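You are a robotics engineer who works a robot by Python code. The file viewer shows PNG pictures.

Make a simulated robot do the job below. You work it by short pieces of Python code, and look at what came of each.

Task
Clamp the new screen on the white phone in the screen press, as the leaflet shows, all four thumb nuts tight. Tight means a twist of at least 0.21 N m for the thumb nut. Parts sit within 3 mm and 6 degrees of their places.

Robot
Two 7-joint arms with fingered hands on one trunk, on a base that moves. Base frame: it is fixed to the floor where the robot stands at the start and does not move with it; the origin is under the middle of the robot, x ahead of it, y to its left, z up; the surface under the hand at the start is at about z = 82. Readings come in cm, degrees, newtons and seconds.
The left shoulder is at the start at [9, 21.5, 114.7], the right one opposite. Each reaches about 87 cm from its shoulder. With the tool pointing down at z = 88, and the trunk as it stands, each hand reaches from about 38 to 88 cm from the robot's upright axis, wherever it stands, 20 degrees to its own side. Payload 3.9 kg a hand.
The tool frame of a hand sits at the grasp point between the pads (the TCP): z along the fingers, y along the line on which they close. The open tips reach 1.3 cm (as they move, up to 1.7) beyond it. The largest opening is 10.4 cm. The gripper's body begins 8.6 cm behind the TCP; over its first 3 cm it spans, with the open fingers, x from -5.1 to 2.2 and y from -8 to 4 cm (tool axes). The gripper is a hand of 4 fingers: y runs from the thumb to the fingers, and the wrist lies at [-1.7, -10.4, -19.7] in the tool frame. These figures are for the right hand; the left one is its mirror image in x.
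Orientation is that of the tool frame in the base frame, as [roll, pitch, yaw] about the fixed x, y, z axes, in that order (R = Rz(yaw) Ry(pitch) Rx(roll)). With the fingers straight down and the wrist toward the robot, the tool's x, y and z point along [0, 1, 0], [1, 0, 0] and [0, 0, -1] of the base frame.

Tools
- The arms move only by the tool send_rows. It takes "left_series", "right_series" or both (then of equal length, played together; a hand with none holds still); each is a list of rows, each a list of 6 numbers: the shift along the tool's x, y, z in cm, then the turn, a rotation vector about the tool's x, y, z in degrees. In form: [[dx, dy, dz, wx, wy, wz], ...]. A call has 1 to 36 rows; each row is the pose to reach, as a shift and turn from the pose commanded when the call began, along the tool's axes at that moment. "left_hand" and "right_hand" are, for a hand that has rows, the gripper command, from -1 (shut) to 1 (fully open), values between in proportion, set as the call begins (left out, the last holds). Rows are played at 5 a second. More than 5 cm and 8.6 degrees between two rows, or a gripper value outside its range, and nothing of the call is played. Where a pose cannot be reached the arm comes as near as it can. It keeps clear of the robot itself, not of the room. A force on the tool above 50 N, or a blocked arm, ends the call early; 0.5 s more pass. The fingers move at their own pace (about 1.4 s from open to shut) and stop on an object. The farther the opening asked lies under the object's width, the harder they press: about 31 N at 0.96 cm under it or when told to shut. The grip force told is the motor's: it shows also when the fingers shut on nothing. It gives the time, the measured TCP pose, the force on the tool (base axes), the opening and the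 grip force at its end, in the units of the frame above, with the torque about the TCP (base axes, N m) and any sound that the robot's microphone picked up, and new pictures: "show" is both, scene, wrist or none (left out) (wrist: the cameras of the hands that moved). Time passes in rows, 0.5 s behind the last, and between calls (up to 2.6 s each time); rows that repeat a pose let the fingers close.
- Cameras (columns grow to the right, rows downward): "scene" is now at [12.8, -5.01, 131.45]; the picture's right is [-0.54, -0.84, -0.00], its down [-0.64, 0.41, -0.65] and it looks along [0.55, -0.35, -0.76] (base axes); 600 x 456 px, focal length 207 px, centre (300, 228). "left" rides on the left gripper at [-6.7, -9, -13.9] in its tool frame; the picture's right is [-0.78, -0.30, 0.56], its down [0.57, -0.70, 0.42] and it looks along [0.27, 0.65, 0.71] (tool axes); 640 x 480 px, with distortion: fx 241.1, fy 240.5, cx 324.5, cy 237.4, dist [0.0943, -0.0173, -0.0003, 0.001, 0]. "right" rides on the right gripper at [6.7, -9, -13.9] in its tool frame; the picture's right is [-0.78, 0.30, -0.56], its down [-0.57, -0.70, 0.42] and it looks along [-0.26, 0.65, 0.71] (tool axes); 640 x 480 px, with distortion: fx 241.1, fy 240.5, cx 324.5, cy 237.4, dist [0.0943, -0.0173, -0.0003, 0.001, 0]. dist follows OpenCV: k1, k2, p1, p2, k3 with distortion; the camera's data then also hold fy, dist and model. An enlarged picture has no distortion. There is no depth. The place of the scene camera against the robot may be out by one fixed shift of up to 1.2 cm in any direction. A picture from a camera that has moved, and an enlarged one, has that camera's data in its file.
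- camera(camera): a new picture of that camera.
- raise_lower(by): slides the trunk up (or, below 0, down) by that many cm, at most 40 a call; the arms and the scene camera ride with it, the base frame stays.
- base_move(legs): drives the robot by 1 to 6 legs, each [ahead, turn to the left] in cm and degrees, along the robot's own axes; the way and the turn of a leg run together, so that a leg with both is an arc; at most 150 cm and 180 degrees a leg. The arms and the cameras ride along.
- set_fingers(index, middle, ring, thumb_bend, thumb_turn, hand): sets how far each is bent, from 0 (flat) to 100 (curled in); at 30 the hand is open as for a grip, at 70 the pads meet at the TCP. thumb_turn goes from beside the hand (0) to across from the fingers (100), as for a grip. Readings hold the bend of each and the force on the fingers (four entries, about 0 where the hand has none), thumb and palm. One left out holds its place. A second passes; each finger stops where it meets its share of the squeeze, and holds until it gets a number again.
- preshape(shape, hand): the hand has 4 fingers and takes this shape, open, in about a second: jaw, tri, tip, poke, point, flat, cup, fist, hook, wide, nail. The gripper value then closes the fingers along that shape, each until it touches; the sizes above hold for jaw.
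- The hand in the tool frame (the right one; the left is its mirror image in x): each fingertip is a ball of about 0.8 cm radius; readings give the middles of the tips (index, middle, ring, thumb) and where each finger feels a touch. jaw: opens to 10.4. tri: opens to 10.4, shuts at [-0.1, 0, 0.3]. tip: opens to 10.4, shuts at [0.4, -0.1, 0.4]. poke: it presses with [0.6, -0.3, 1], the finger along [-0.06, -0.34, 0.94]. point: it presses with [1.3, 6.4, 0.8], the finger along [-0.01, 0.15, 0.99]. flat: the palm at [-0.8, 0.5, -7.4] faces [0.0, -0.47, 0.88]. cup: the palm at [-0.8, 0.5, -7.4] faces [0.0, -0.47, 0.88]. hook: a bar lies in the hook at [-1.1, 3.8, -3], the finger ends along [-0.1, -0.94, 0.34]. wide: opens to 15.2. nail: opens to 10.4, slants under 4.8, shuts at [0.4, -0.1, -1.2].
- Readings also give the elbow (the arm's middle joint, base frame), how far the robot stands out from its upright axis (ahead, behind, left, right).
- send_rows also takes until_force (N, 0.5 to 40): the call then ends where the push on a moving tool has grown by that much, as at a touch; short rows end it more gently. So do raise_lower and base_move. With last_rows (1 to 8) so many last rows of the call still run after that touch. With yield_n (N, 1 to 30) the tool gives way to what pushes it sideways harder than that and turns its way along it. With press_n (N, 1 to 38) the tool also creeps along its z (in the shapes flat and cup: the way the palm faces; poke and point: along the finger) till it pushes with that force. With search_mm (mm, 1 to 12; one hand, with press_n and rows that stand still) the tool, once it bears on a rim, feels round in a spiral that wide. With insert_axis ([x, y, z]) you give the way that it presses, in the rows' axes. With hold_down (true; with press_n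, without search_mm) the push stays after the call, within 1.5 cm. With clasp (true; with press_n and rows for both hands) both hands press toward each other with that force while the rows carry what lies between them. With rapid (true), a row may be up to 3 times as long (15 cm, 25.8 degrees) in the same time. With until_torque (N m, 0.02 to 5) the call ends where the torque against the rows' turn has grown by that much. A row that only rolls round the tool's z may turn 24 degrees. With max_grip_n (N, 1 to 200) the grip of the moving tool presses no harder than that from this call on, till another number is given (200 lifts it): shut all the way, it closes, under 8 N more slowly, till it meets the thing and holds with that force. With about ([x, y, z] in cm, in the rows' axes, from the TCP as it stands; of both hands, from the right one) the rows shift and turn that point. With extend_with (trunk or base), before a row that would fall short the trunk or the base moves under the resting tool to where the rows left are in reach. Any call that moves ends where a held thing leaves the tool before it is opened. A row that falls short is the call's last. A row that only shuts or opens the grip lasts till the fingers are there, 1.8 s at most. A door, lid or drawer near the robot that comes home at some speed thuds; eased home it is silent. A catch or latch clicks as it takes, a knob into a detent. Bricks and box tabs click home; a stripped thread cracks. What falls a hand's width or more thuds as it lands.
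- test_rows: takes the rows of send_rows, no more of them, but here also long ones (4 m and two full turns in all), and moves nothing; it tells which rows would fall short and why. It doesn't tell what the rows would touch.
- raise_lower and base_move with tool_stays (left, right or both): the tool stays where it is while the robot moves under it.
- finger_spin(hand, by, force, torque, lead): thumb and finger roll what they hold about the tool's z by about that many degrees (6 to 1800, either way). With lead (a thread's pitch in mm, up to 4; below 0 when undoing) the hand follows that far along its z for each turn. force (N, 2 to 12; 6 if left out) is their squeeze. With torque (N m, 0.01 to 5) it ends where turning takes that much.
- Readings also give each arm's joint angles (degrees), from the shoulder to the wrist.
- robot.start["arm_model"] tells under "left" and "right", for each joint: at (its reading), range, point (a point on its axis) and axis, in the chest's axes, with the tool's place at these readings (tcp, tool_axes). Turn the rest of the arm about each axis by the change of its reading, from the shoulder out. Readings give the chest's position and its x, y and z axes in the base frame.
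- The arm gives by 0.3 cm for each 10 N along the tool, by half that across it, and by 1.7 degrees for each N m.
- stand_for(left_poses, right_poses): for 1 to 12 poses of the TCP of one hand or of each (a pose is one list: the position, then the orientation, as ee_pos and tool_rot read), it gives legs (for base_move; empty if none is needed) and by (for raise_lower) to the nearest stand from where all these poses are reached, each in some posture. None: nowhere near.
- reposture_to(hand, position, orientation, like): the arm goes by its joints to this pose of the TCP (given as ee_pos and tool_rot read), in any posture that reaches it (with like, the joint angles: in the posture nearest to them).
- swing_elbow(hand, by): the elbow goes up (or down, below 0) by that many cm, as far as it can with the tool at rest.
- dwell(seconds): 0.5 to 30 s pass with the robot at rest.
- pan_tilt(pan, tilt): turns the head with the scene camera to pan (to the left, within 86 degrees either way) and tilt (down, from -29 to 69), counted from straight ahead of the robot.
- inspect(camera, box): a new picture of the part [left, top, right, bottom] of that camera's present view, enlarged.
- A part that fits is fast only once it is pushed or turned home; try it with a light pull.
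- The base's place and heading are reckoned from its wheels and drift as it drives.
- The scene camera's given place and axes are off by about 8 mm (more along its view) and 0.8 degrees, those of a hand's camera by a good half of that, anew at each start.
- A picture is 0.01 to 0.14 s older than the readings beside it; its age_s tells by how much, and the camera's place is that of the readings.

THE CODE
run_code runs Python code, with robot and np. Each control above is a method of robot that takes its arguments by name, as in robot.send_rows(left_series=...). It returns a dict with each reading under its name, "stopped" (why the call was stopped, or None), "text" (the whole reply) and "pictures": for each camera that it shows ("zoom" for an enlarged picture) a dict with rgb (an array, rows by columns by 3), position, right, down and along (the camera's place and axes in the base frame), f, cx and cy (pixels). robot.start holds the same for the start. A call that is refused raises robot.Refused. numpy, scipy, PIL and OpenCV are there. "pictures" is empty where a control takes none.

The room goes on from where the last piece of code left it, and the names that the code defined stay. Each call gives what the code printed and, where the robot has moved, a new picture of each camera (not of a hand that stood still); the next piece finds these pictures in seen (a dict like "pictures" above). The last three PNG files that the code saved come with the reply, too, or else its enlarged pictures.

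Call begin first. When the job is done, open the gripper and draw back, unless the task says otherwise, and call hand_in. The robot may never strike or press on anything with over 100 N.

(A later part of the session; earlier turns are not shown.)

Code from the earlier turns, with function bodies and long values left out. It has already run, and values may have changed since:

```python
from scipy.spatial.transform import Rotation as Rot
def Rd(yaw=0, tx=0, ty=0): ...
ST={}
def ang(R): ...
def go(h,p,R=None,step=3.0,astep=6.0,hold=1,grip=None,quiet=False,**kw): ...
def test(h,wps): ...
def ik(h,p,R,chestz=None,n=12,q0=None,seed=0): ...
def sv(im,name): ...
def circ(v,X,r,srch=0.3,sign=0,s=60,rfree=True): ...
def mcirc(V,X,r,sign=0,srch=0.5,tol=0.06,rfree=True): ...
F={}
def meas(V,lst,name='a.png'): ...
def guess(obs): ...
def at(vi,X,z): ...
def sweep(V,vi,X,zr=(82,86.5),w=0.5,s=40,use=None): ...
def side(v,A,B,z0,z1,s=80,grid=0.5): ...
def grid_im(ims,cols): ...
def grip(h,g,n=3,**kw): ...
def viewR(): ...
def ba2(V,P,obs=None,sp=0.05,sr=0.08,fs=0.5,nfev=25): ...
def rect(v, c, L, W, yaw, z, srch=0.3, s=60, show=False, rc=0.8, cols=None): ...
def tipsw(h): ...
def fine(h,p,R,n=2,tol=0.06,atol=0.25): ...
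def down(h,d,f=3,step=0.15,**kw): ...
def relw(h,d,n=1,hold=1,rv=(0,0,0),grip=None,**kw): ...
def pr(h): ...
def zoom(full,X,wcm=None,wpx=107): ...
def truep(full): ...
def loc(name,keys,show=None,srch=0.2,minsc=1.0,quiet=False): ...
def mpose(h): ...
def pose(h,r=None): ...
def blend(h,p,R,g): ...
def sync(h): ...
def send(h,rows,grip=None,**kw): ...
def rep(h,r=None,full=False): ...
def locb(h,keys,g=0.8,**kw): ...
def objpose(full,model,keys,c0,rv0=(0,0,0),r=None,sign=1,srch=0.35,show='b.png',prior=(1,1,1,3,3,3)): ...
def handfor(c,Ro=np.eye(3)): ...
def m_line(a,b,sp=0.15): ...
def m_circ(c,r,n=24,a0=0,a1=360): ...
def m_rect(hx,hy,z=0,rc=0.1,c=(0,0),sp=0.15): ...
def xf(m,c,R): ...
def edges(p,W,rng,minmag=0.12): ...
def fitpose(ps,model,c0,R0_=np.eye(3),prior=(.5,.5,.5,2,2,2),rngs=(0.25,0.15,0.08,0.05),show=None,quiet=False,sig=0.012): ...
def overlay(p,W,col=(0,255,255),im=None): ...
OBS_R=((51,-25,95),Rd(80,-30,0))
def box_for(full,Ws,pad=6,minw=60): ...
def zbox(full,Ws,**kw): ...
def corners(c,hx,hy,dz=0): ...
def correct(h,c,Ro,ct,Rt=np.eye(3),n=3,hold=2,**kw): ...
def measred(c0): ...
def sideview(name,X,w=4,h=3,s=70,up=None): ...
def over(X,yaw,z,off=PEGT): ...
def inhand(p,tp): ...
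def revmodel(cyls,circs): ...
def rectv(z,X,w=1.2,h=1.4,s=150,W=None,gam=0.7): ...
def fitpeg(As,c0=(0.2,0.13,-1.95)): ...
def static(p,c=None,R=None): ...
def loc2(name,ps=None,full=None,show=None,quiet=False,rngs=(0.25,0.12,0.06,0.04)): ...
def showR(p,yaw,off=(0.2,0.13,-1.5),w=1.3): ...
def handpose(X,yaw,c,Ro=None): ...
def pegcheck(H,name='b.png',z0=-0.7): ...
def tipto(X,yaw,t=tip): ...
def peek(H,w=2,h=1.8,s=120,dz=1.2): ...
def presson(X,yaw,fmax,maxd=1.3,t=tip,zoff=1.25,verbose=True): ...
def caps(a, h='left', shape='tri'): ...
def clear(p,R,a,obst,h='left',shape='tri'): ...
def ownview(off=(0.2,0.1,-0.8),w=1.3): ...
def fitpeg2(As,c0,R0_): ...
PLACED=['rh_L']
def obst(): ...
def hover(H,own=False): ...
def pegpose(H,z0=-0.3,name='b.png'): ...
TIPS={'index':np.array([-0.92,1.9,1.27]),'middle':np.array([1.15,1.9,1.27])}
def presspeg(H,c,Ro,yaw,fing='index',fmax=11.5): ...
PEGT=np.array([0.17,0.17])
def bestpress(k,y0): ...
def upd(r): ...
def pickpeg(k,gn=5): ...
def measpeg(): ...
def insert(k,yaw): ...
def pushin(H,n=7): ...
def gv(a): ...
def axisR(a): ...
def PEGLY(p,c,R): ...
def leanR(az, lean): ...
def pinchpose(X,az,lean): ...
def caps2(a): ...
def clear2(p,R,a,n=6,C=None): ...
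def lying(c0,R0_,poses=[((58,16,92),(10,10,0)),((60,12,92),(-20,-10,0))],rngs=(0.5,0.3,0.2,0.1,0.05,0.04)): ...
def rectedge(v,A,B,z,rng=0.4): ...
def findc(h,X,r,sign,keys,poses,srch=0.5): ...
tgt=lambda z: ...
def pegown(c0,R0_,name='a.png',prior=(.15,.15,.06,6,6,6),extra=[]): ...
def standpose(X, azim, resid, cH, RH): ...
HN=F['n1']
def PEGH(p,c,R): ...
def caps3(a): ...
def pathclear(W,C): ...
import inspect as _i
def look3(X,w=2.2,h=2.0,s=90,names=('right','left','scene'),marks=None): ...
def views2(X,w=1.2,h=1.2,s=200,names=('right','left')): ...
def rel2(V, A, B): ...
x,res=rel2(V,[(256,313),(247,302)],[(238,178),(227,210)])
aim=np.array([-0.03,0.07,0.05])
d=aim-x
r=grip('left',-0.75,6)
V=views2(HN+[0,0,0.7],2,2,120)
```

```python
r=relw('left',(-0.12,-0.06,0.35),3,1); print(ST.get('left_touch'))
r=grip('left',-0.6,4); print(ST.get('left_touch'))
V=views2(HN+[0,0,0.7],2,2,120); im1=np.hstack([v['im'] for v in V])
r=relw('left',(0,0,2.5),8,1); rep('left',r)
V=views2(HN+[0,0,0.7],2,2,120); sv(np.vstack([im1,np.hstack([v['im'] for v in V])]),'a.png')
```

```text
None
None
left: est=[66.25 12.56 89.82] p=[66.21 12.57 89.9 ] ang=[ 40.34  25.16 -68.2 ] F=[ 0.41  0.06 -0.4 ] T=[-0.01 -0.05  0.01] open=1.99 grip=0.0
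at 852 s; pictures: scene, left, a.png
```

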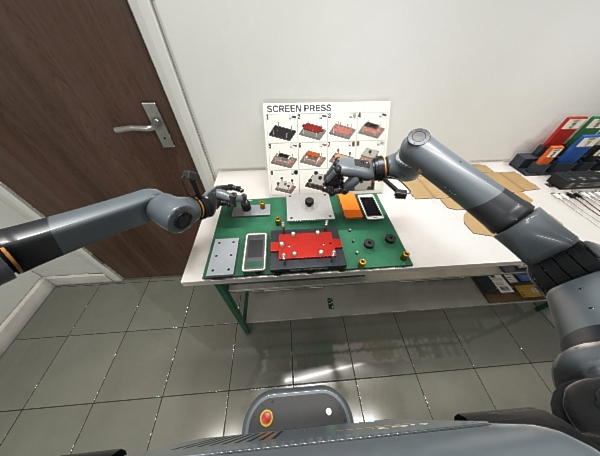

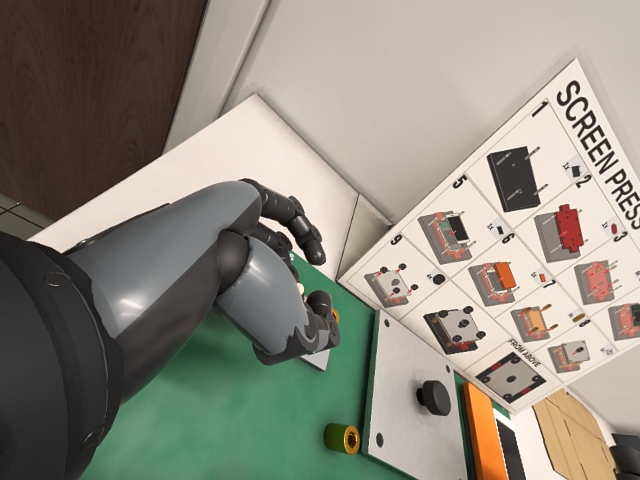

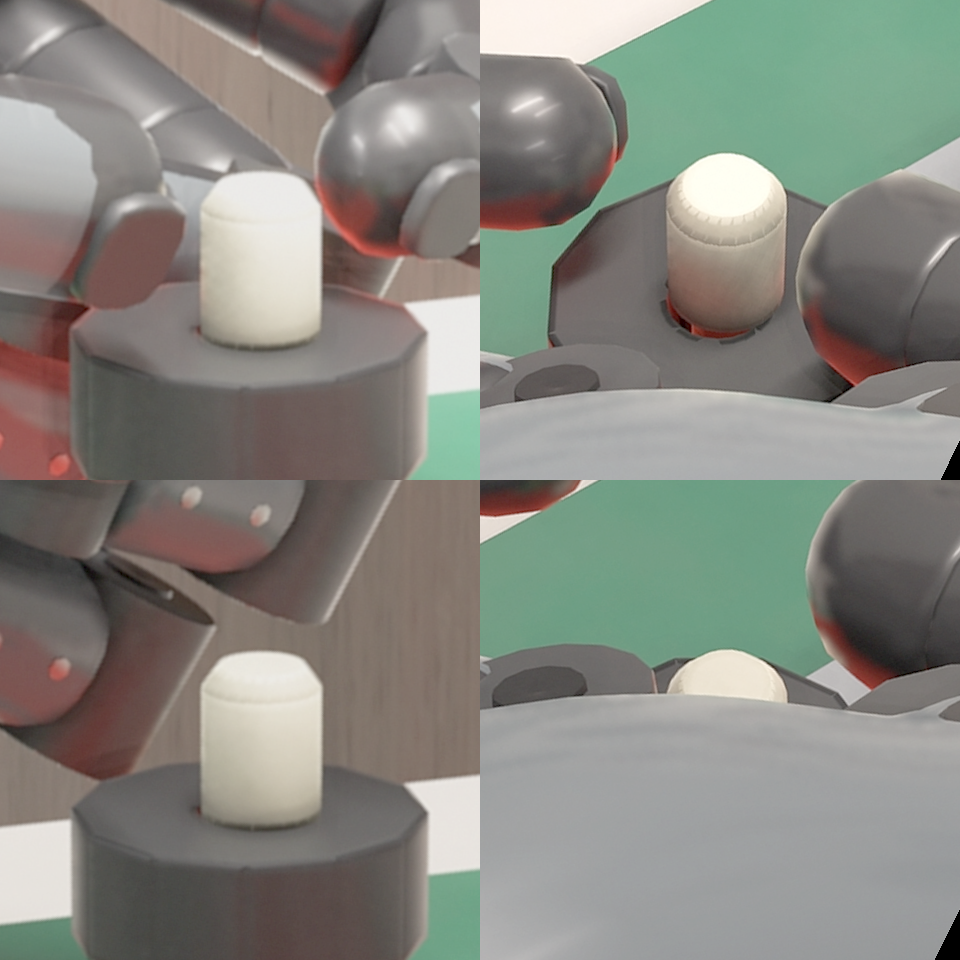

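```python
r=relw('left',(0,0,5),5,1,until_force=4); print(r['stopped'])
print(test('left',[((62,13,97),Rd(0))]))
go('left',(62,13,97),Rd(0),until_force=5)
r=upd(robot.preshape(shape='tri',hand='left')); grip('left',-0.6,4); rep('left',None,True)
print([ (k,F[k].round(2)) for k in F])
```

```text
None
every row is in reach
left fingertips at the last pose, as now bent (base frame): [[63.4, -13.3, 98.1], [62.3, -10.7, 101.6], [62.7, -8.8, 102.4], [60.5, -11.1, 98.3]]
left: est=[61.98 13.09 96.95] p=[61.96 13.24 96.88] ang=[-0.5 -0.1 -0. ] F=[0.54 0.01 0.  ] T=[ 0.01 -0.03 -0.03] open=2.0 grip=0.2
left: est=[61.98 13.09 96.95] p=[61.98 13.2  96.88] ang=[-0.3 -0.1 -0.2] F=[0.71 0.62 0.1 ] T=[ 0.04 -0.01  0.  ] open=1.89 grip=0.1
   q=[84.7, 66.9, -72.9, 95.7, -108.6, 66.1, -127.6] elbow=[ 29.76  41.26 118.43] chestz=111.8
   ff=[0.1, 0.1, 0.0, 0.1, 0.1, 0.0] bend=[62.0, 62.0, 95.0, 63.0, 100.0] tips=[[-0.82, 1.8, 0.39], [1.09, 1.83, 0.36], [2.94, -0.65, -5.42], [0.06, -1.99, 0.34]]
[('rh_FL', array([52.33, -1.16, 85.29])), ('rh_FR', array([52.33, -8.16, 85.29])), ('rh_NL', array([45.45, -1.16, 85.29])), ('rh_NR', array([45.45, -8.16, 85.29])), ('rh_L', array([48.89,  2.08, 85.29])), ('rh_R', array([ 48.89, -11.4 ,  85.29])), ('rd_L', array([48.89,  0.14, 85.29])), ('rd_R', array([48.89, -9.46, 85.29])), ('th_NL', array([60.49, -0.97, 84.52])), ('th_NR', array([ 60.51, -13.37,  84.5 ])), ('th_FL', array([71.29, -0.96, 84.51])), ('th_FR', array([ 71.3 , -13.36,  84.5 ])), ('st_FL', array([54.3 ,  1.55, 89.06])), ('st_FR', array([ 54.3 , -10.85,  89.06])), ('st_NL', array([43.5 ,  1.55, 89.06])), ('st_NR', array([ 43.5 , -10.85,  89.06])), ('dw_L', array([48.89,  0.16, 85.16])), ('dw_R', array([48.9 , -9.44, 85.13])), ('sp1', array([66.8,  8.2, 86.2])), ('sp2', array([59.46,  3.21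, 85.36])), ('sp3', array([ 42.42, -18.66,  85.33])), ('sp4', array([ 44.01, -30.99,  85.3 ])), ('n1', array([66.  , 13.57, 86.97])), ('n2', array([66.08, 13.53, 85.35])), ('n3', array([ 49.05, -22.7 ,  84.48])), ('n4', array([ 50.43, -29.46,  84.46])), ('knob', array([65.93, -7.18, 87.12])), ('pg1', array([52.38, 20.03, 85.26])), ('pg2', array([52.38, 16.04, 85.26])), ('pg3', array([47.88, 20.03, 85.26])), ('pg4', array([47.88, 16.04, 85.26])), ('pg5', array([43.39, 20.03, 85.26])), ('pg6', array([43.39, 16.04, 85.26]))]
at 861 s; pictures: scene, left
```

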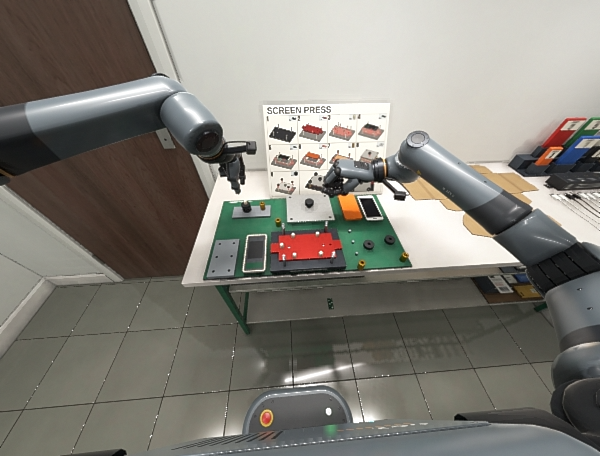

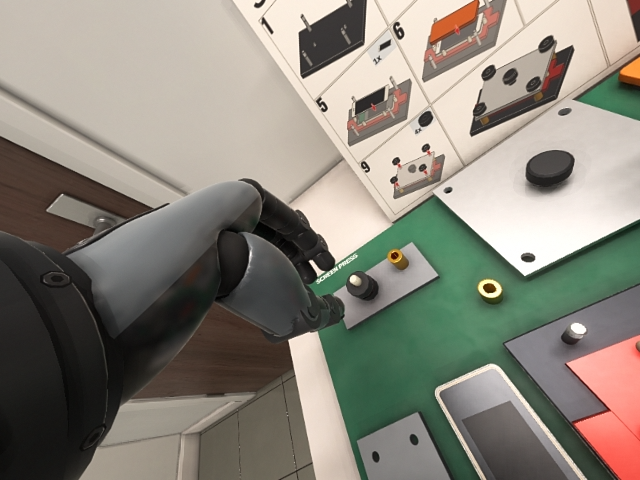

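```python
KT=['st_FL','th_NL','th_FL','sp2','th_NR','th_FR']
Xp=HN+[0.1,0,1.3]
zs=[]
for p,a in [((63,13,93),(0,)),((64,12,93),(-45,))]:
    go('left',p,Rd(*a),quiet=True,until_force=4)
    v=locb('left',KT); zs.append(zbox(v,corners(Xp-[0,0,1.6],1.2,1.2,2.2),pad=0,minw=30))
m=revmodel([(0.5,0.75,1.75)],[(0.5,0.7,'near'),(0.375,1.98,'far'),(0.5,1.78,'near')])
c,Ro=fitpose(zs,m,Xp-[0,0,1.98],prior=(.3,.3,.2,3,3,.01),rngs=(0.25,0.15,0.08,0.04))
sv(grid_im([rectv(z,c+[0,0,1.2],1.4,1.4,130,W=xf(m(z,c,Ro),c,Ro)) for z in zs],2),'a.png')
```

```text
loc left [63.05 13.   93.07] [ 0.14 -0.01 -0.13] adj [ 0.07  0.03  0.04 -0.   -0.04  0.  ]
  loc left [63.74 12.35 93.09] [-30.72   0.27   0.04] adj [-0.03  0.    0.   -0.02 -0.    0.06]
  fit [66.09 13.47 86.25] rot [ 0.27  0.08 -0.  ] inl 155 / 182 sd [0.02 0.01 0.02 0.43 0.56 0.01]
at 865 s; pictures: scene, left, a.png
```

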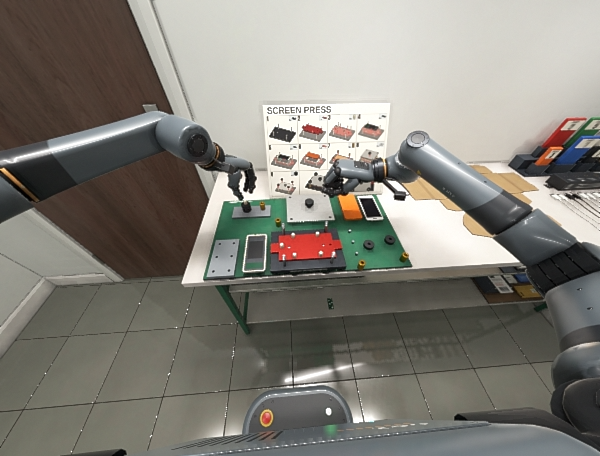

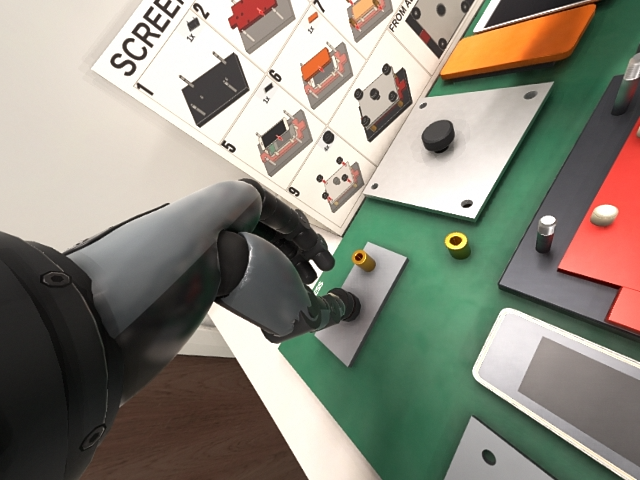

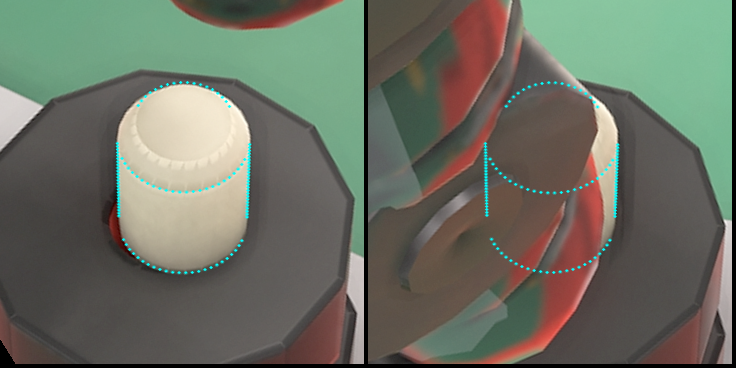

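```python
sync('left'); print(pose('left')[0],ang(pose('left')[1]),ST['left_joint angles'])
XP=np.array([66.09,13.47,88.23])
go('left',*over(XP,0,92,PEGT),quiet=True)
go('right',(55,-20,97),Rd(80,-30,0),quiet=True); go('right',*OBS_R,quiet=True); rep('right')
v=locb('left',KT)
go('left',*over(XP,0,89.9,PEGT),step=1,quiet=True,until_force=3)
v=locb('left',KT,g=0.9)
z=zbox(v,corners(XP-[0,0,1.6],1.2,1.2,2.2),pad=0,minw=30); sv(rectv(z,XP-[0,0,.5],1.8,1.8,110,W=xf(m(z,c,Ro),c,Ro)),'a.png')
```

```text
[63.74 12.28 92.99] [-30.7   0.2  -0. ] [75.0, 64.8, -70.3, 85.9, -91.4, 50.7, -172.6]
right: est=[ 51.04 -24.98  95.02] p=[ 51.11 -24.96  95.06] ang=[ 79.93 -29.8   -0.1 ] F=[ 1.45 -0.37  0.  ] T=[ 0.02  0.03 -0.03] open=0.0 grip=0.1
  loc left [65.91 13.41 92.07] [-0.17 -0.17 -0.4 ] adj [ 0.05  0.09  0.03  0.02 -0.03  0.  ]
  loc left [65.93 13.24 89.9 ] [ 0.35 -0.17  0.15] adj [ 0.11  0.07  0.06  0.02 -0.06  0.02]
at 871 s; pictures: scene, right, left, a.png
```

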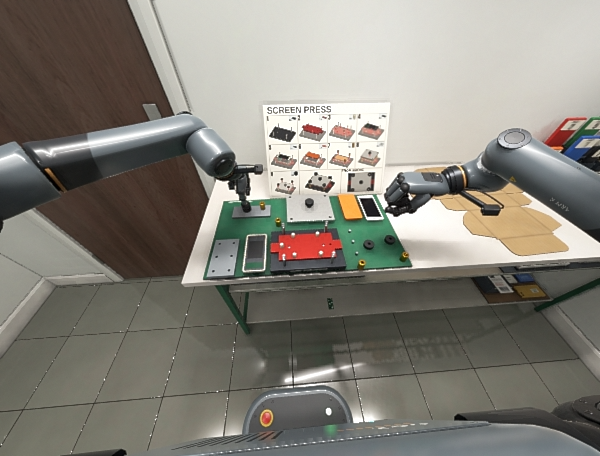

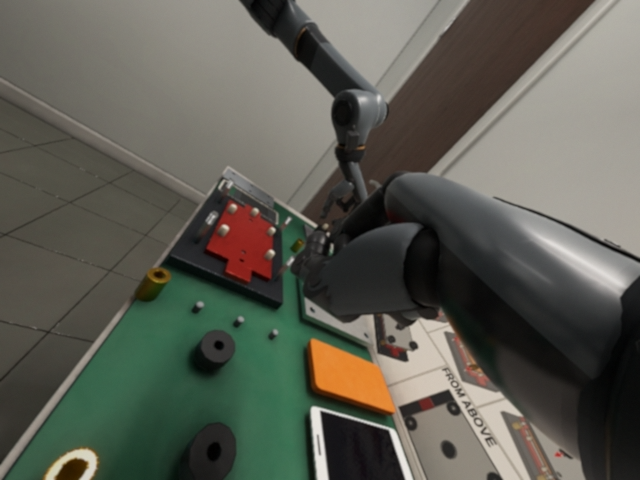

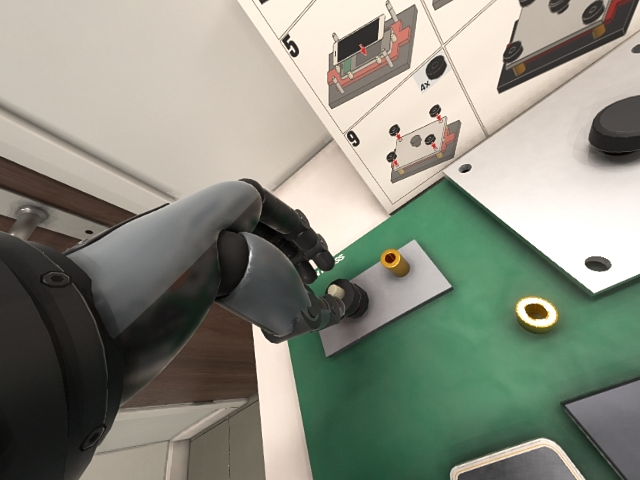

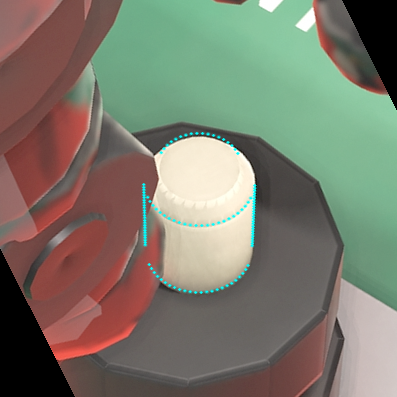

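```python
go('left',*over(XP,0,88.6,PEGT),step=0.5,until_force=3,quiet=True)
locb('left',KT,g=0.9)
go('left',*over(XP,0,88.29,PEGT),step=0.15,until_force=2.5,quiet=True)
r=grip('left',-1,10,max_grip_n=5); ff=ST['left_finger forces']; print('  z',pose('left')[0],'touch',ST.get('left_touch'),ff,ST['left_mean force'],ST['left_fingertips'])
if min(ff[0],ff[1],ff[4])>0.8:
    r=relw('left',(0,0,1.0),6,0,until_force=6); rep('left',r)
    if not r['stopped']:
        relw('left',(0,0,1.5),3,1); print('  held',ST.get('left_touch'),ST['left_finger forces'])
V=views2(pose('left')[0]-[0,0,1.5],2.4,2.4,100,names=('left','scene')); sv(np.hstack([v['im'] for v in V]),'a.png')
```

```text
loc left [65.88 13.37 88.59] [-0.15 -0.16  0.06] adj [ 0.03  0.05 -0.05  0.03  0.02 -0.01]
  z [65.92 13.29 88.29] touch [[-0.26, 0.58, 0.36], [0.57, 0.36, 0.42], None, [-0.01, -0.15, 0.35]] [3.0, 2.4, 0.1, 0.1, 4.7, 0.1] [0.13, -0.02, 0.13] [[-0.88, 1.01, 0.38], [1.13, 0.59, 0.39], [3.03, -0.57, -6.22], [0.05, -0.85, 0.3]]
left: est=[65.91 13.29 89.28] p=[65.84 13.23 89.17] ang=[-0.3 -0.3  0.2] F=[-0.48  0.12 -0.6 ] T=[ 0.01 -0.01  0.02] open=0.0 grip=4.9
   left_touch: [[-0.39, 0.58, 0.37], [0.53, 0.38, 0.39], -, [0.08, -0.16, 0.28]]
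  held [[-0.49, 0.62, 0.36], [0.47, 0.37, 0.38], None, [-0.07, -0.23, 0.29]] [3.7, 2.0, 0.0, 0.0, 4.8, 0.0]
at 878 s; pictures: scene, left, a.png
```

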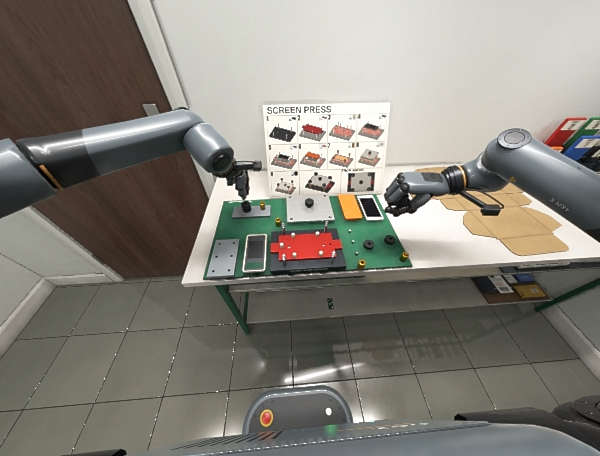

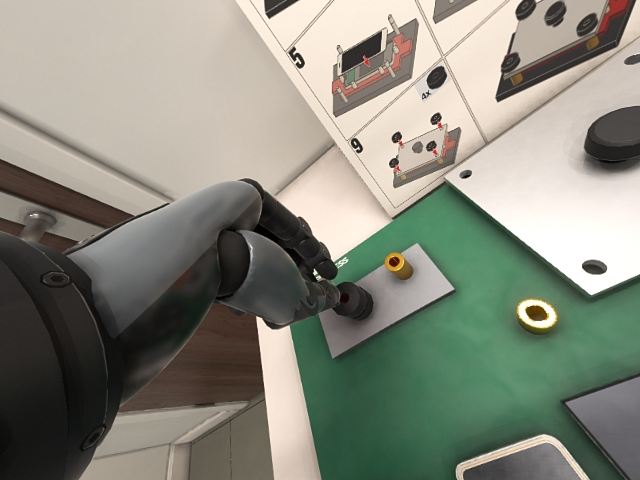

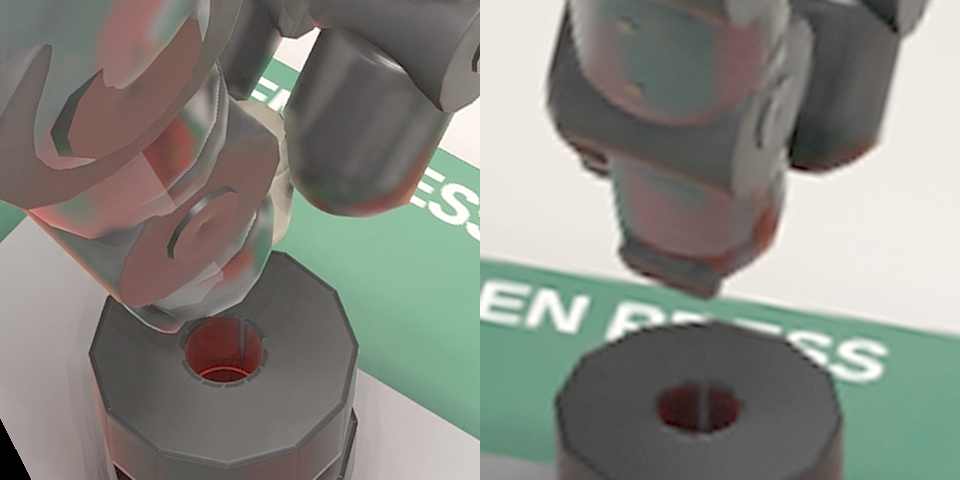

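```python
go('left',(64,11,97),Rd(0),quiet=True)
cpeg,Rpeg=measpeg(); print(cpeg,Rot.from_matrix(Rpeg).as_rotvec(degrees=True))
```

```text
fit [ 0.17  0.14 -2.  ] rot [0.24 3.28 0.  ] inl 54 / 61 sd [0.01 0.02 0.01 2.68 1.81 0.01]
   [[-0.38, 0.64, 0.42], [0.5, 0.38, 0.41], None, [-0.09, -0.22, 0.28]] [3.7, 2.5, 0.0, 0.0, 4.4, 0.0]
[ 0.17  0.14 -2.  ] [0.24 3.28 0.  ]
at 885 s; pictures: scene, left, a.png
```

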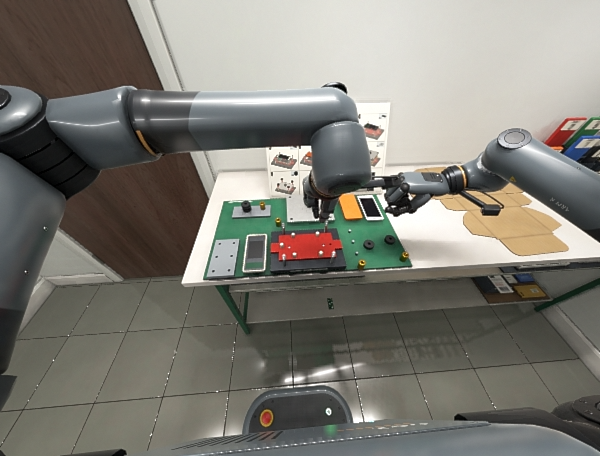

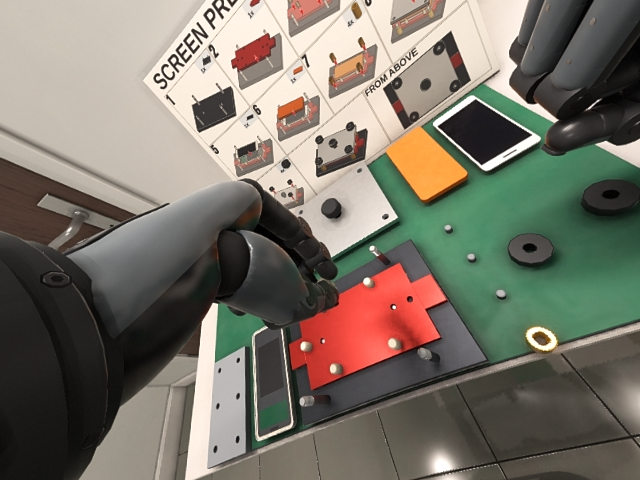

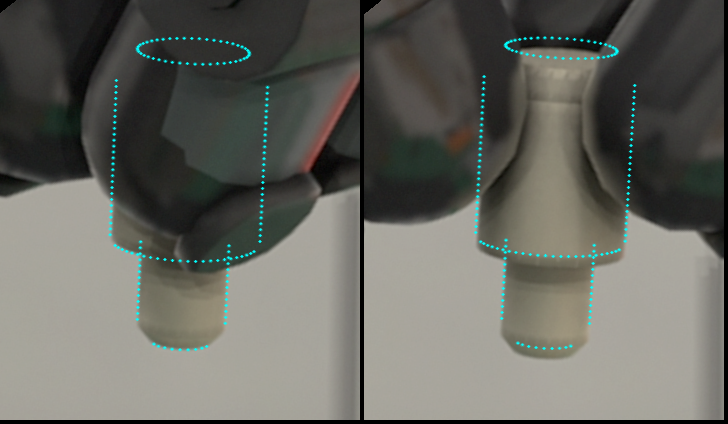

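```python
cpeg=np.array([0.17,0.18,-2.02]); Rpeg=Rot.from_rotvec([0,2.2,0],degrees=True).as_matrix()
res_=insert('rh_R',10); print(res_)
```

```text
clearance 0.72
  stem by hand [ 0.02 -0.11  0.64]  by cams [ 0.06 -0.14  0.61] tilt [-0.3  -0.07]
  stem by hand [-0.    0.01  0.31]  by cams [ 0.01 -0.03  0.26] tilt [-0.26 -0.1 ]
  stem by hand [-0.03  0.04 -0.08]  by cams [ 0.02  0.02 -0.1 ] tilt [-0.21 -0.05]
   [([-0.47, -0.34, 1.83], -0.21), ([-0.46, -0.51, 2.68], -0.22), ([-0.43, -0.17, 4.3], -0.21), ([-0.02, -0.21, 4.35], -0.23), ([-0.5, -0.68, 5.5], -0.41), ([-0.66, -0.53, 6.22], -0.46), ([-0.72, -0.63, 7.31], -0.46)] [[-0.36, 0.62, 0.41], [0.54, 0.41, 0.3], None, [0.03, -0.17, 0.29]]
  peg rel. seat [ 0.02 -0.    0.34] tilt [1.7  2.99] 225
(array([ 48.91, -11.41,  84.93]), array([[ 1.  ,  0.  ,  0.05],
       [ 0.  ,  1.  , -0.03],
       [-0.05,  0.03,  1.  ]]))
at 904 s; pictures: scene, left, c.png, b.png
```

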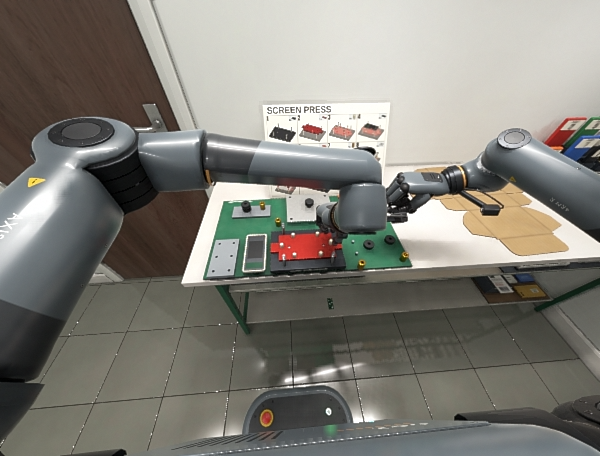

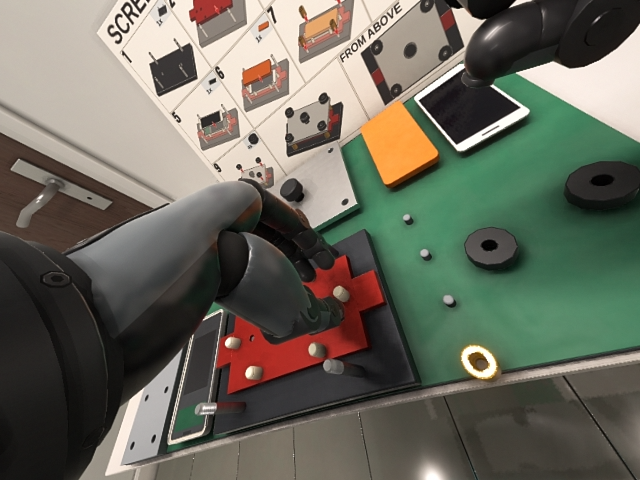

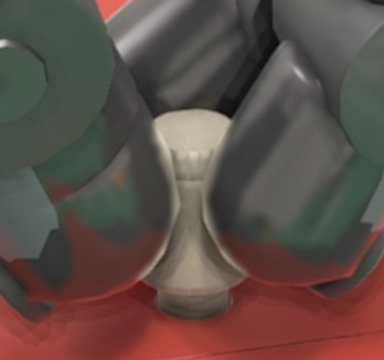

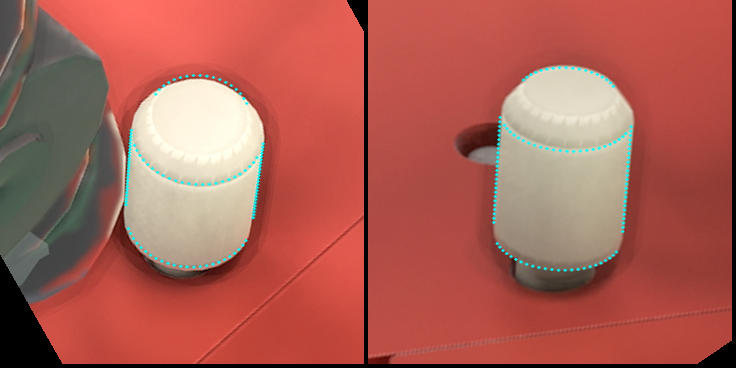

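```python
y,fing=bestpress('rh_R',10)
out=presspeg(F['rh_R'],*res_,y,fing); PLACED.append('rh_R')
```

```text
press with (0.9, 'middle', 10, 1.16)
  touch True [None, [1.12, 1.39, 1.27], None, None] -0.03424775812341352
   [-0.45, -0.07, 2.03]
  !! off by [-0.23  0.03  0.54]
  press [(3.46, 87.99), (4.87, 87.88), (6.8, 87.92), (6.55, 87.74), (7.05, 87.65), (7.29, 87.61), (9.44, 87.59), (12.23, 87.59)]
  peg rel. seat [ 0.02  0.02 -0.  ] tilt [-1.67  2.87] 204
at 923 s; pictures: scene, left, a.png, b.png
```

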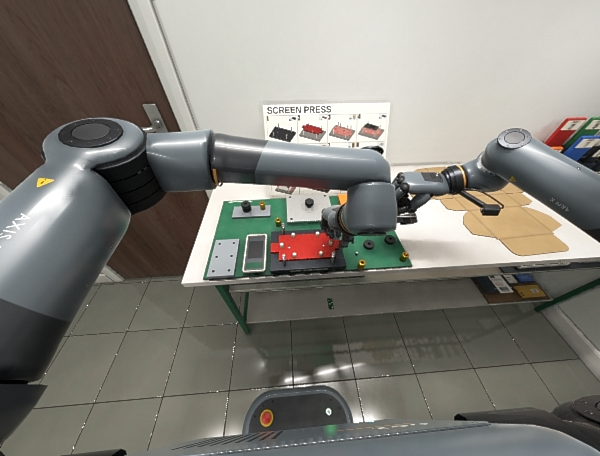

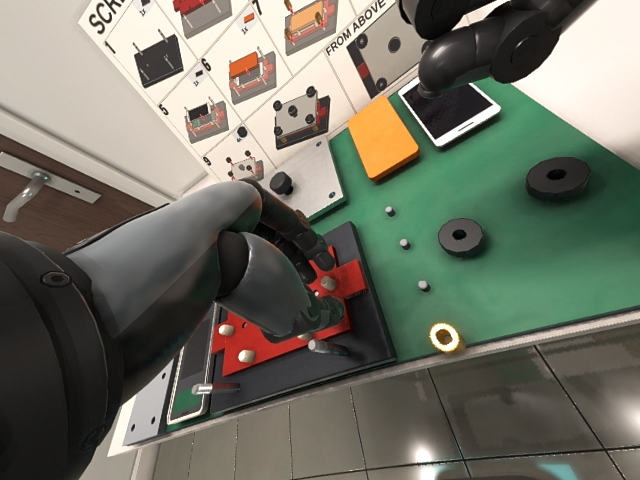

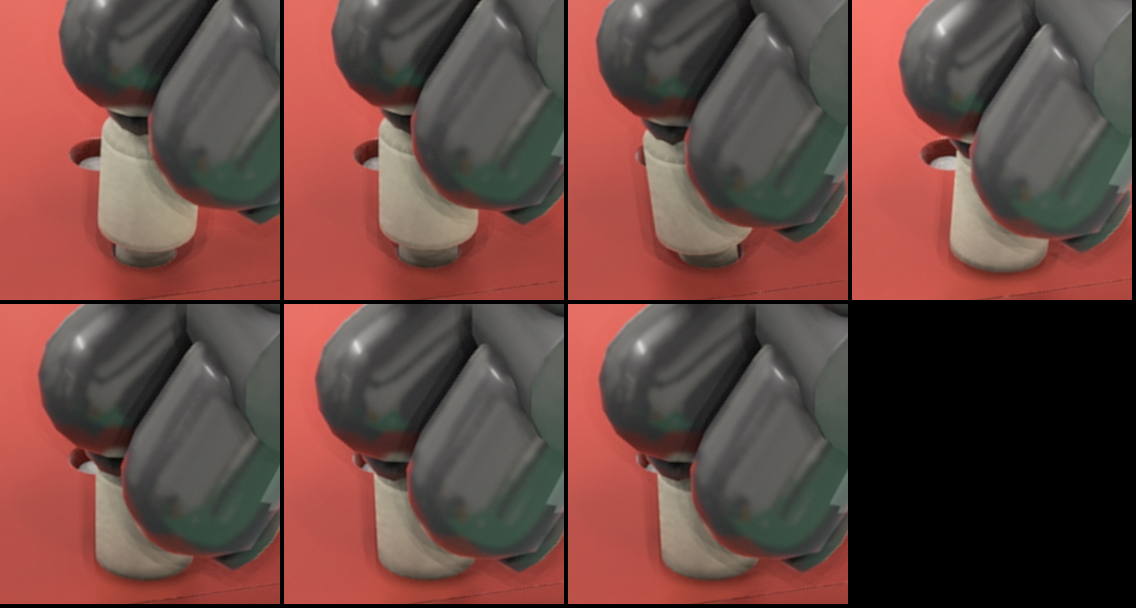

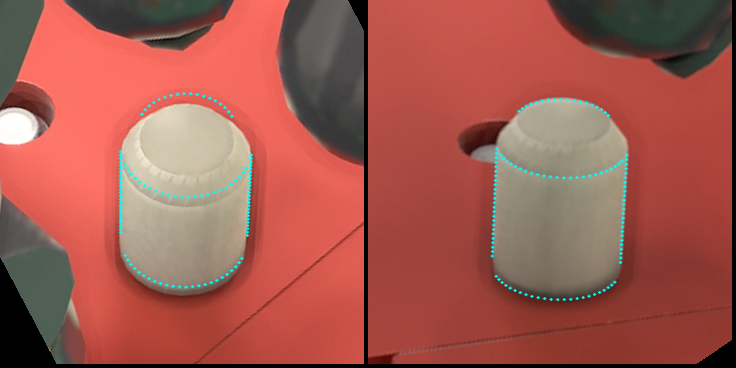

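```python
go('left',(48,-9,94),Rd(10),quiet=True); go('left',(50,3,94),Rd(0),quiet=True)
def allpegs():
    vl=loc2('left'); blend('left',*vl['true'],0.9); vr=loc2('right'); ims=[]
    m=revmodel([(0.5,0.75,1.75)],[(0.5,0.7,'near'),(0.375,1.98,'far'),(0.5,1.78,'near')])
    for k in PLACED:
        H=F[k]; zs=[zbox(v_,corners(H-[0,0,.3],1,1,2.6),pad=0,minw=30) for v_ in(vl,vr)]
        c,Ro=fitpose(zs,m,H+[0,0,-0.7],prior=(.05,.05,.1,6,6,.01),rngs=(0.12,0.08,0.04),quiet=True)
        print(k,c-H+[0,0,.7],Rot.from_matrix(Ro).as_rotvec(degrees=True)[:2])
        ims.append(np.vstack([rectv(z,H+[0,0,.7],0.9,1.2,105,W=xf(m(z,H-[0,0,.7],np.eye(3)),H-[0,0,.7],np.eye(3))[::2]) for z in zs]))
    sv(grid_im(ims,6),'a.png')
allpegs()
```

```text
loc2 left adj [ 0.02  0.08  0.09 -0.01  0.01  0.17] inl 646 / 1173 [50.06  2.98 94.12] [-0.22 -0.23  0.07]
  loc2 right adj [ 0.07  0.08  0.1  -0.1   0.16 -0.26] inl 851 / 1310 [ 51.   -24.92  95.  ] [ 79.79 -29.74  -0.04]
rh_L [0.01 0.   0.02] [-1.2   0.62]
rh_FR [ 0.01  0.01 -0.  ] [-0.3   0.21]
rh_FL [ 0.02  0.02 -0.01] [ 0.01 -0.17]
rh_NL [0.01 0.   0.01] [-0.1   0.05]
rh_NR [0.01 0.01 0.02] [-0.07  0.22]
rh_R [-0.01  0.02  0.02] [-0.58  2.58]
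at 925 s; pictures: scene, left, a.png
```

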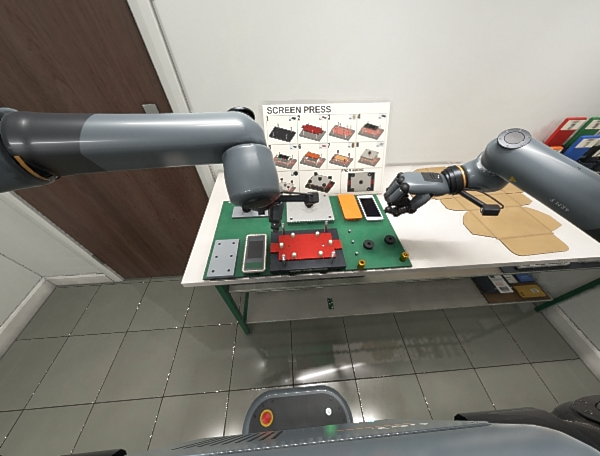

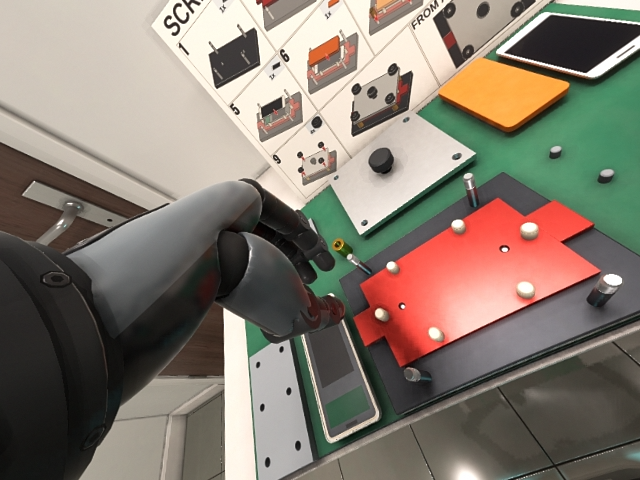

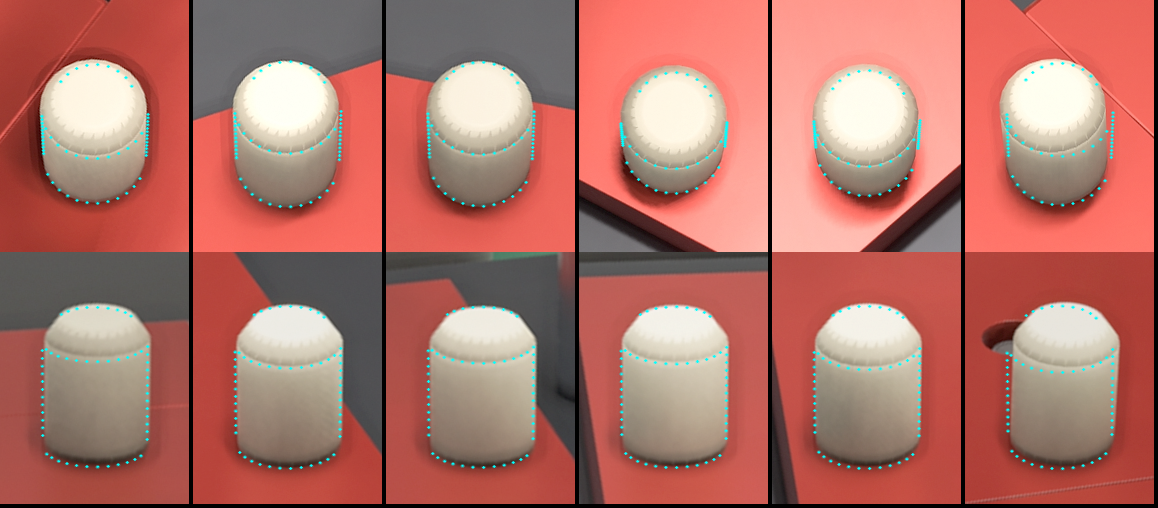

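```python
print(TIPS); print(obst())
for k in['rh_R','rh_L']:
    for fing in TIPS:
        print(k,fing,[(y,round(float(clear(*tipto(F[k]+[0,0,1.0],y,TIPS[fing]),1.9,[o for o in obst() if np.linalg.norm(o[0]-F[k][:2])>0.1])),2)) for y in range(-40,61,10)])
```

```text
{'index': array([-0.92,  1.9 ,  1.27]), 'middle': array([1.15, 1.9 , 1.27])}
[(array([54.3 ,  1.55]), 0.4, 89.06), (array([ 54.3 , -10.85]), 0.4, 89.06), (array([43.5 ,  1.55]), 0.4, 89.06), (array([ 43.5 , -10.85]), 0.4, 89.06), (array([48.89,  2.08]), 0.5, 86.6), (array([52.33, -8.16]), 0.5, 86.6), (array([52.33, -1.16]), 0.5, 86.6), (array([45.45, -1.16]), 0.5, 86.6), (array([45.45, -8.16]), 0.5, 86.6), (array([ 48.89, -11.41]), 0.5, 86.6)]
rh_R index [(-40, -0.23), (-30, -0.41), (-20, -0.25), (-10, -0.12), (0, -0.75), (10, -0.76), (20, -0.08), (30, 0.75), (40, 1.42), (50, 1.4), (60, 1.49)]
rh_R middle [(-40, 0.24), (-30, -0.42), (-20, -0.94), (-10, -0.55), (0, 0.23), (10, 1.09), (20, 1.94), (30, 2.31), (40, 2.05), (50, 1.87), (60, 1.8)]
rh_L index [(-40, 2.04), (-30, 2.31), (-20, 1.69), (-10, 0.84), (0, 0.0), (10, -0.69), (20, -0.83), (30, -0.2), (40, 0.08), (50, -0.33), (60, -0.4)]
rh_L middle [(-40, 1.22), (-30, 0.51), (-20, -0.31), (-10, -0.92), (0, -0.64), (10, 0.03), (20, -0.37), (30, -0.42), (40, -0.12), (50, 0.45), (60, 1.1)]
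at 925 s; pictures: none, as the robot has not moved
```

```python
def repress(k,yaw,fing,lean,fmax=10):
    H=F[k]; t=TIPS[fing]; top=H+[lean[0],lean[1],1.31]
    go('left',*tipto(top+[0,0,4.5],yaw,t),quiet=True,grip=-0.6)
    go('left',*tipto(top+[0,0,0.6],yaw,t),step=0.8,quiet=True,until_force=3)
    vl=loc2('left',quiet=True); blend('left',*vl['true'],0.9); go('left',*tipto(top+[0,0,0.35],yaw,t),quiet=True)
    r=relw('left',(0,0,-0.7),18,0,until_force=1.5); print('  touch',r['stopped'] is not None,ST.get('left_touch'),pose('left')[0][2]-1.27-top[2])
    ims=[peek(H,1.4,1.5,100)]; out=[]
    for i in range(5):
        relw('left',(-lean[0]/3*(i<3),-lean[1]/3*(i<3),-0.12),2,2); f=ST['left_mean force']; out.append(f)
        if f[2]>fmax: break
    print(out); ims.append(peek(H,1.4,1.5,100))
    relw('left',(0,0,0.25),2,2); ims.append(peek(H,1.4,1.5,100))
    relw('left',(0,0,0.6),3,0); relw('left',(0,0,3.5),3,1); sync('left'); ims.append(peek(H,1.4,1.5,100))
    return ims
i1=repress('rh_L',-25,'index',(0.02,0.04))
print(test('left',[tipto(F['rh_R']+[0,0,6],25,TIPS['middle']),tipto(F['rh_R']+[0,0,1],25,TIPS['middle'])]))
i2=repress('rh_R',25,'middle',(0.08,0.02))
sv(grid_im(i1+i2,4),'b.png')
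go('left',(50,3,94),Rd(0),quiet=True); allpegs()
```

```text
touch True [[-1.34, 1.9, 1.32], None, None, None] -0.030000000000001137
[[0.32, 0.43, 1.57], [0.17, 0.16, 4.44], [0.14, 0.07, 5.63], [-0.4, 0.05, 8.17], [0.54, 0.43, 10.34]]
every row is in reach
left fingertips at the last pose, as now bent (base frame): [[40.7, -31.4, 87.2], [40.5, -29.5, 87.2], [38.0, -27.7, 93.0], [36.9, -30.8, 87.3]]
  touch True [None, [1.2, 1.6, 1.18], None, None] -0.1700000000000017
[[-0.37, -0.09, 2.76], [-0.86, -0.17, 3.69], [-0.92, -0.6, 6.44], [-0.74, -0.22, 8.06], [-1.0, -1.28, 9.96]]
  loc2 left adj [-0.05  0.03  0.03 -0.03  0.03  0.15] inl 697 / 1162 [49.95  2.73 94.09] [-0.12 -0.06  0.1 ]
  loc2 right adj [ 0.05  0.05 -0.01 -0.11  0.09 -0.13] inl 872 / 1299 [ 51.02 -24.95  95.  ] [ 79.75 -29.74   0.07]
rh_L [ 0.    0.01 -0.  ] [0.1  0.41]
rh_FR [0.01 0.   0.  ] [-0.12  0.32]
rh_FL [ 0.02  0.01 -0.01] [ 0.08 -0.13]
rh_NL [ 0.   -0.01  0.03] [ 0.01 -0.07]
rh_NR [ 0.   -0.01  0.03] [0.01 0.24]
rh_R [-0.    0.01  0.02] [-0.54  1.82]
at 958 s; pictures: scene, b.png, a.png
```

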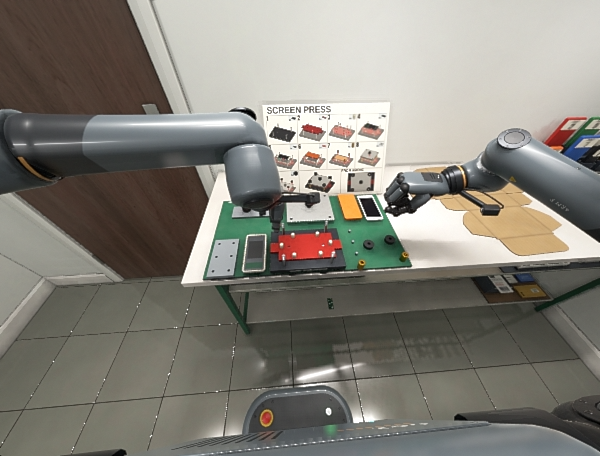

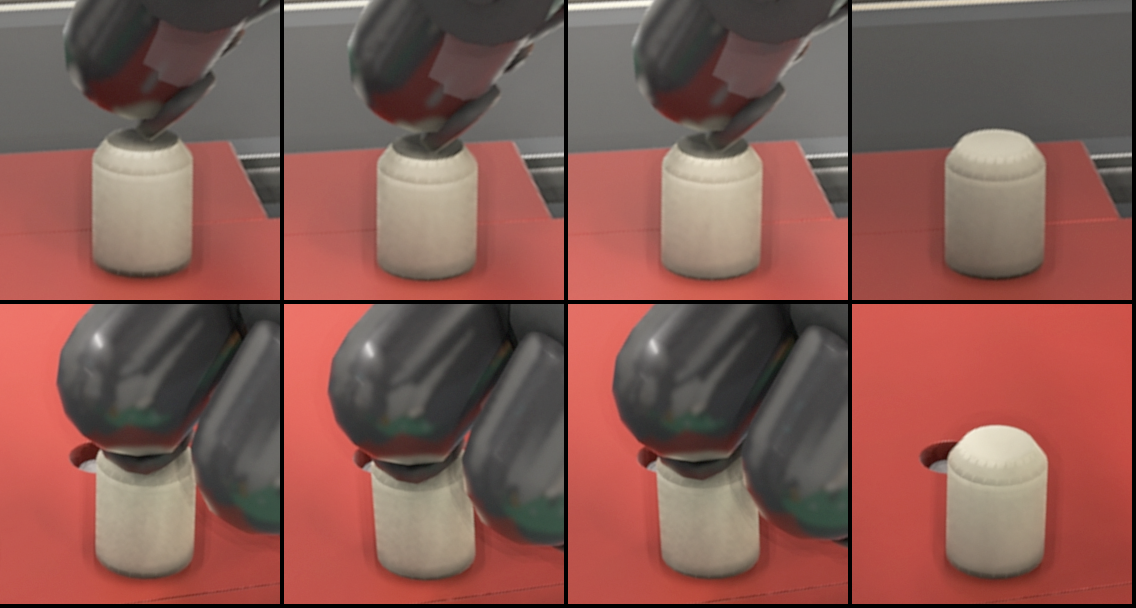

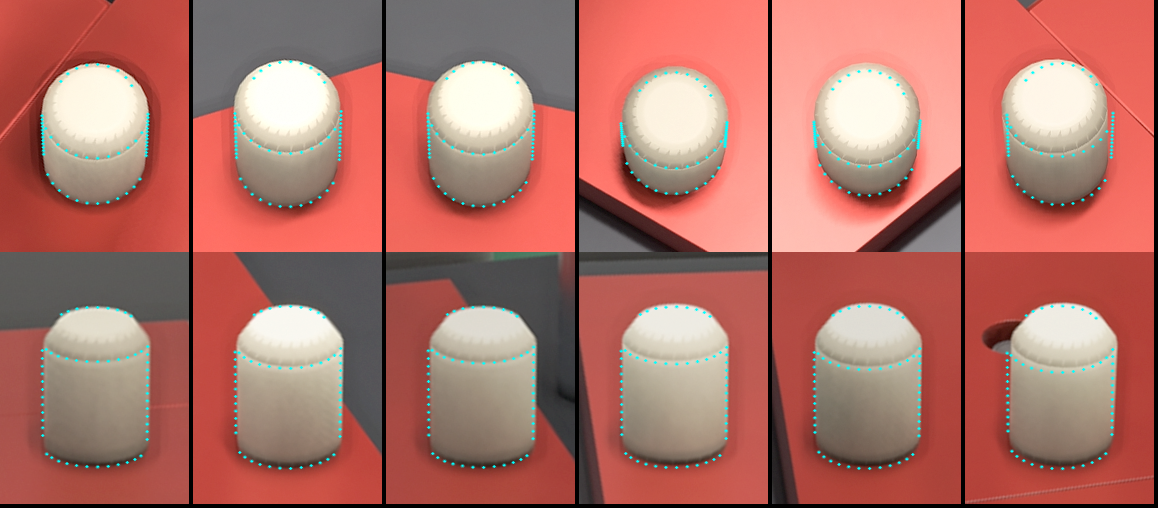

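```python
print(test('left',[tipto(F['rh_R']+[0,0,6],42,TIPS['index']),tipto(F['rh_R']+[0,0,1],42,TIPS['index'])]))
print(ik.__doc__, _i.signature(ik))
```

```text
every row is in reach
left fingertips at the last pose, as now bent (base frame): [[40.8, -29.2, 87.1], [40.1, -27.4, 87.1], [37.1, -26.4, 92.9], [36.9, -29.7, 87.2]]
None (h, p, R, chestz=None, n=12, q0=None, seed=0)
at 958 s; pictures: scene
```

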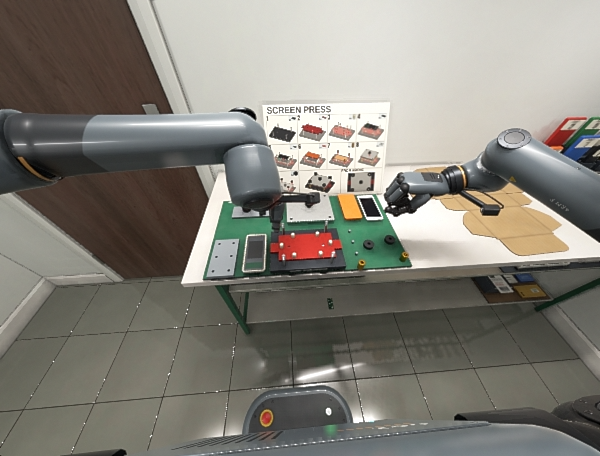

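```python
go('right',(53,-30,95),Rd(80,-30,0),quiet=True)
i2=repress('rh_R',42,'index',(0.04,0.01))
sv(grid_im(i2,4),'b.png')
go('left',(50,3,94),Rd(0),quiet=True); go('right',*OBS_R,quiet=True); allpegs()
```

```text
touch True [[-1.2, 1.89, 1.31], None, None, None] -0.12000000000000455
  !! off by [-0.07 -0.18  0.55]
[[0.94, -0.52, 2.91], [0.98, -0.55, 4.26], [-0.43, -1.07, 7.63], [-0.74, 0.09, 8.31], [-0.12, -0.6, 10.43]]
  loc2 left adj [ 0.08 -0.08 -0.03 -0.05  0.02  0.08] inl 707 / 1199 [50.12  3.03 93.94] [-0.11 -0.05 -0.  ]
  loc2 right adj [-0.09  0.02  0.14 -0.15  0.16 -0.19] inl 883 / 1315 [ 50.97 -25.02  94.94] [ 79.71 -29.63  -0.03]
rh_L [ 0.01  0.02 -0.01] [-0.1   0.36]
rh_FR [0.01 0.01 0.  ] [-0.06  0.33]
rh_FL [ 0.02  0.01 -0.01] [-0.05 -0.22]
rh_NL [ 0.01 -0.    0.02] [-0.09 -0.15]
rh_NR [ 0.   -0.    0.03] [-0.06  0.2 ]
rh_R [0.   0.01 0.01] [-0.15  1.09]
at 979 s; pictures: scene, b.png, a.png
```

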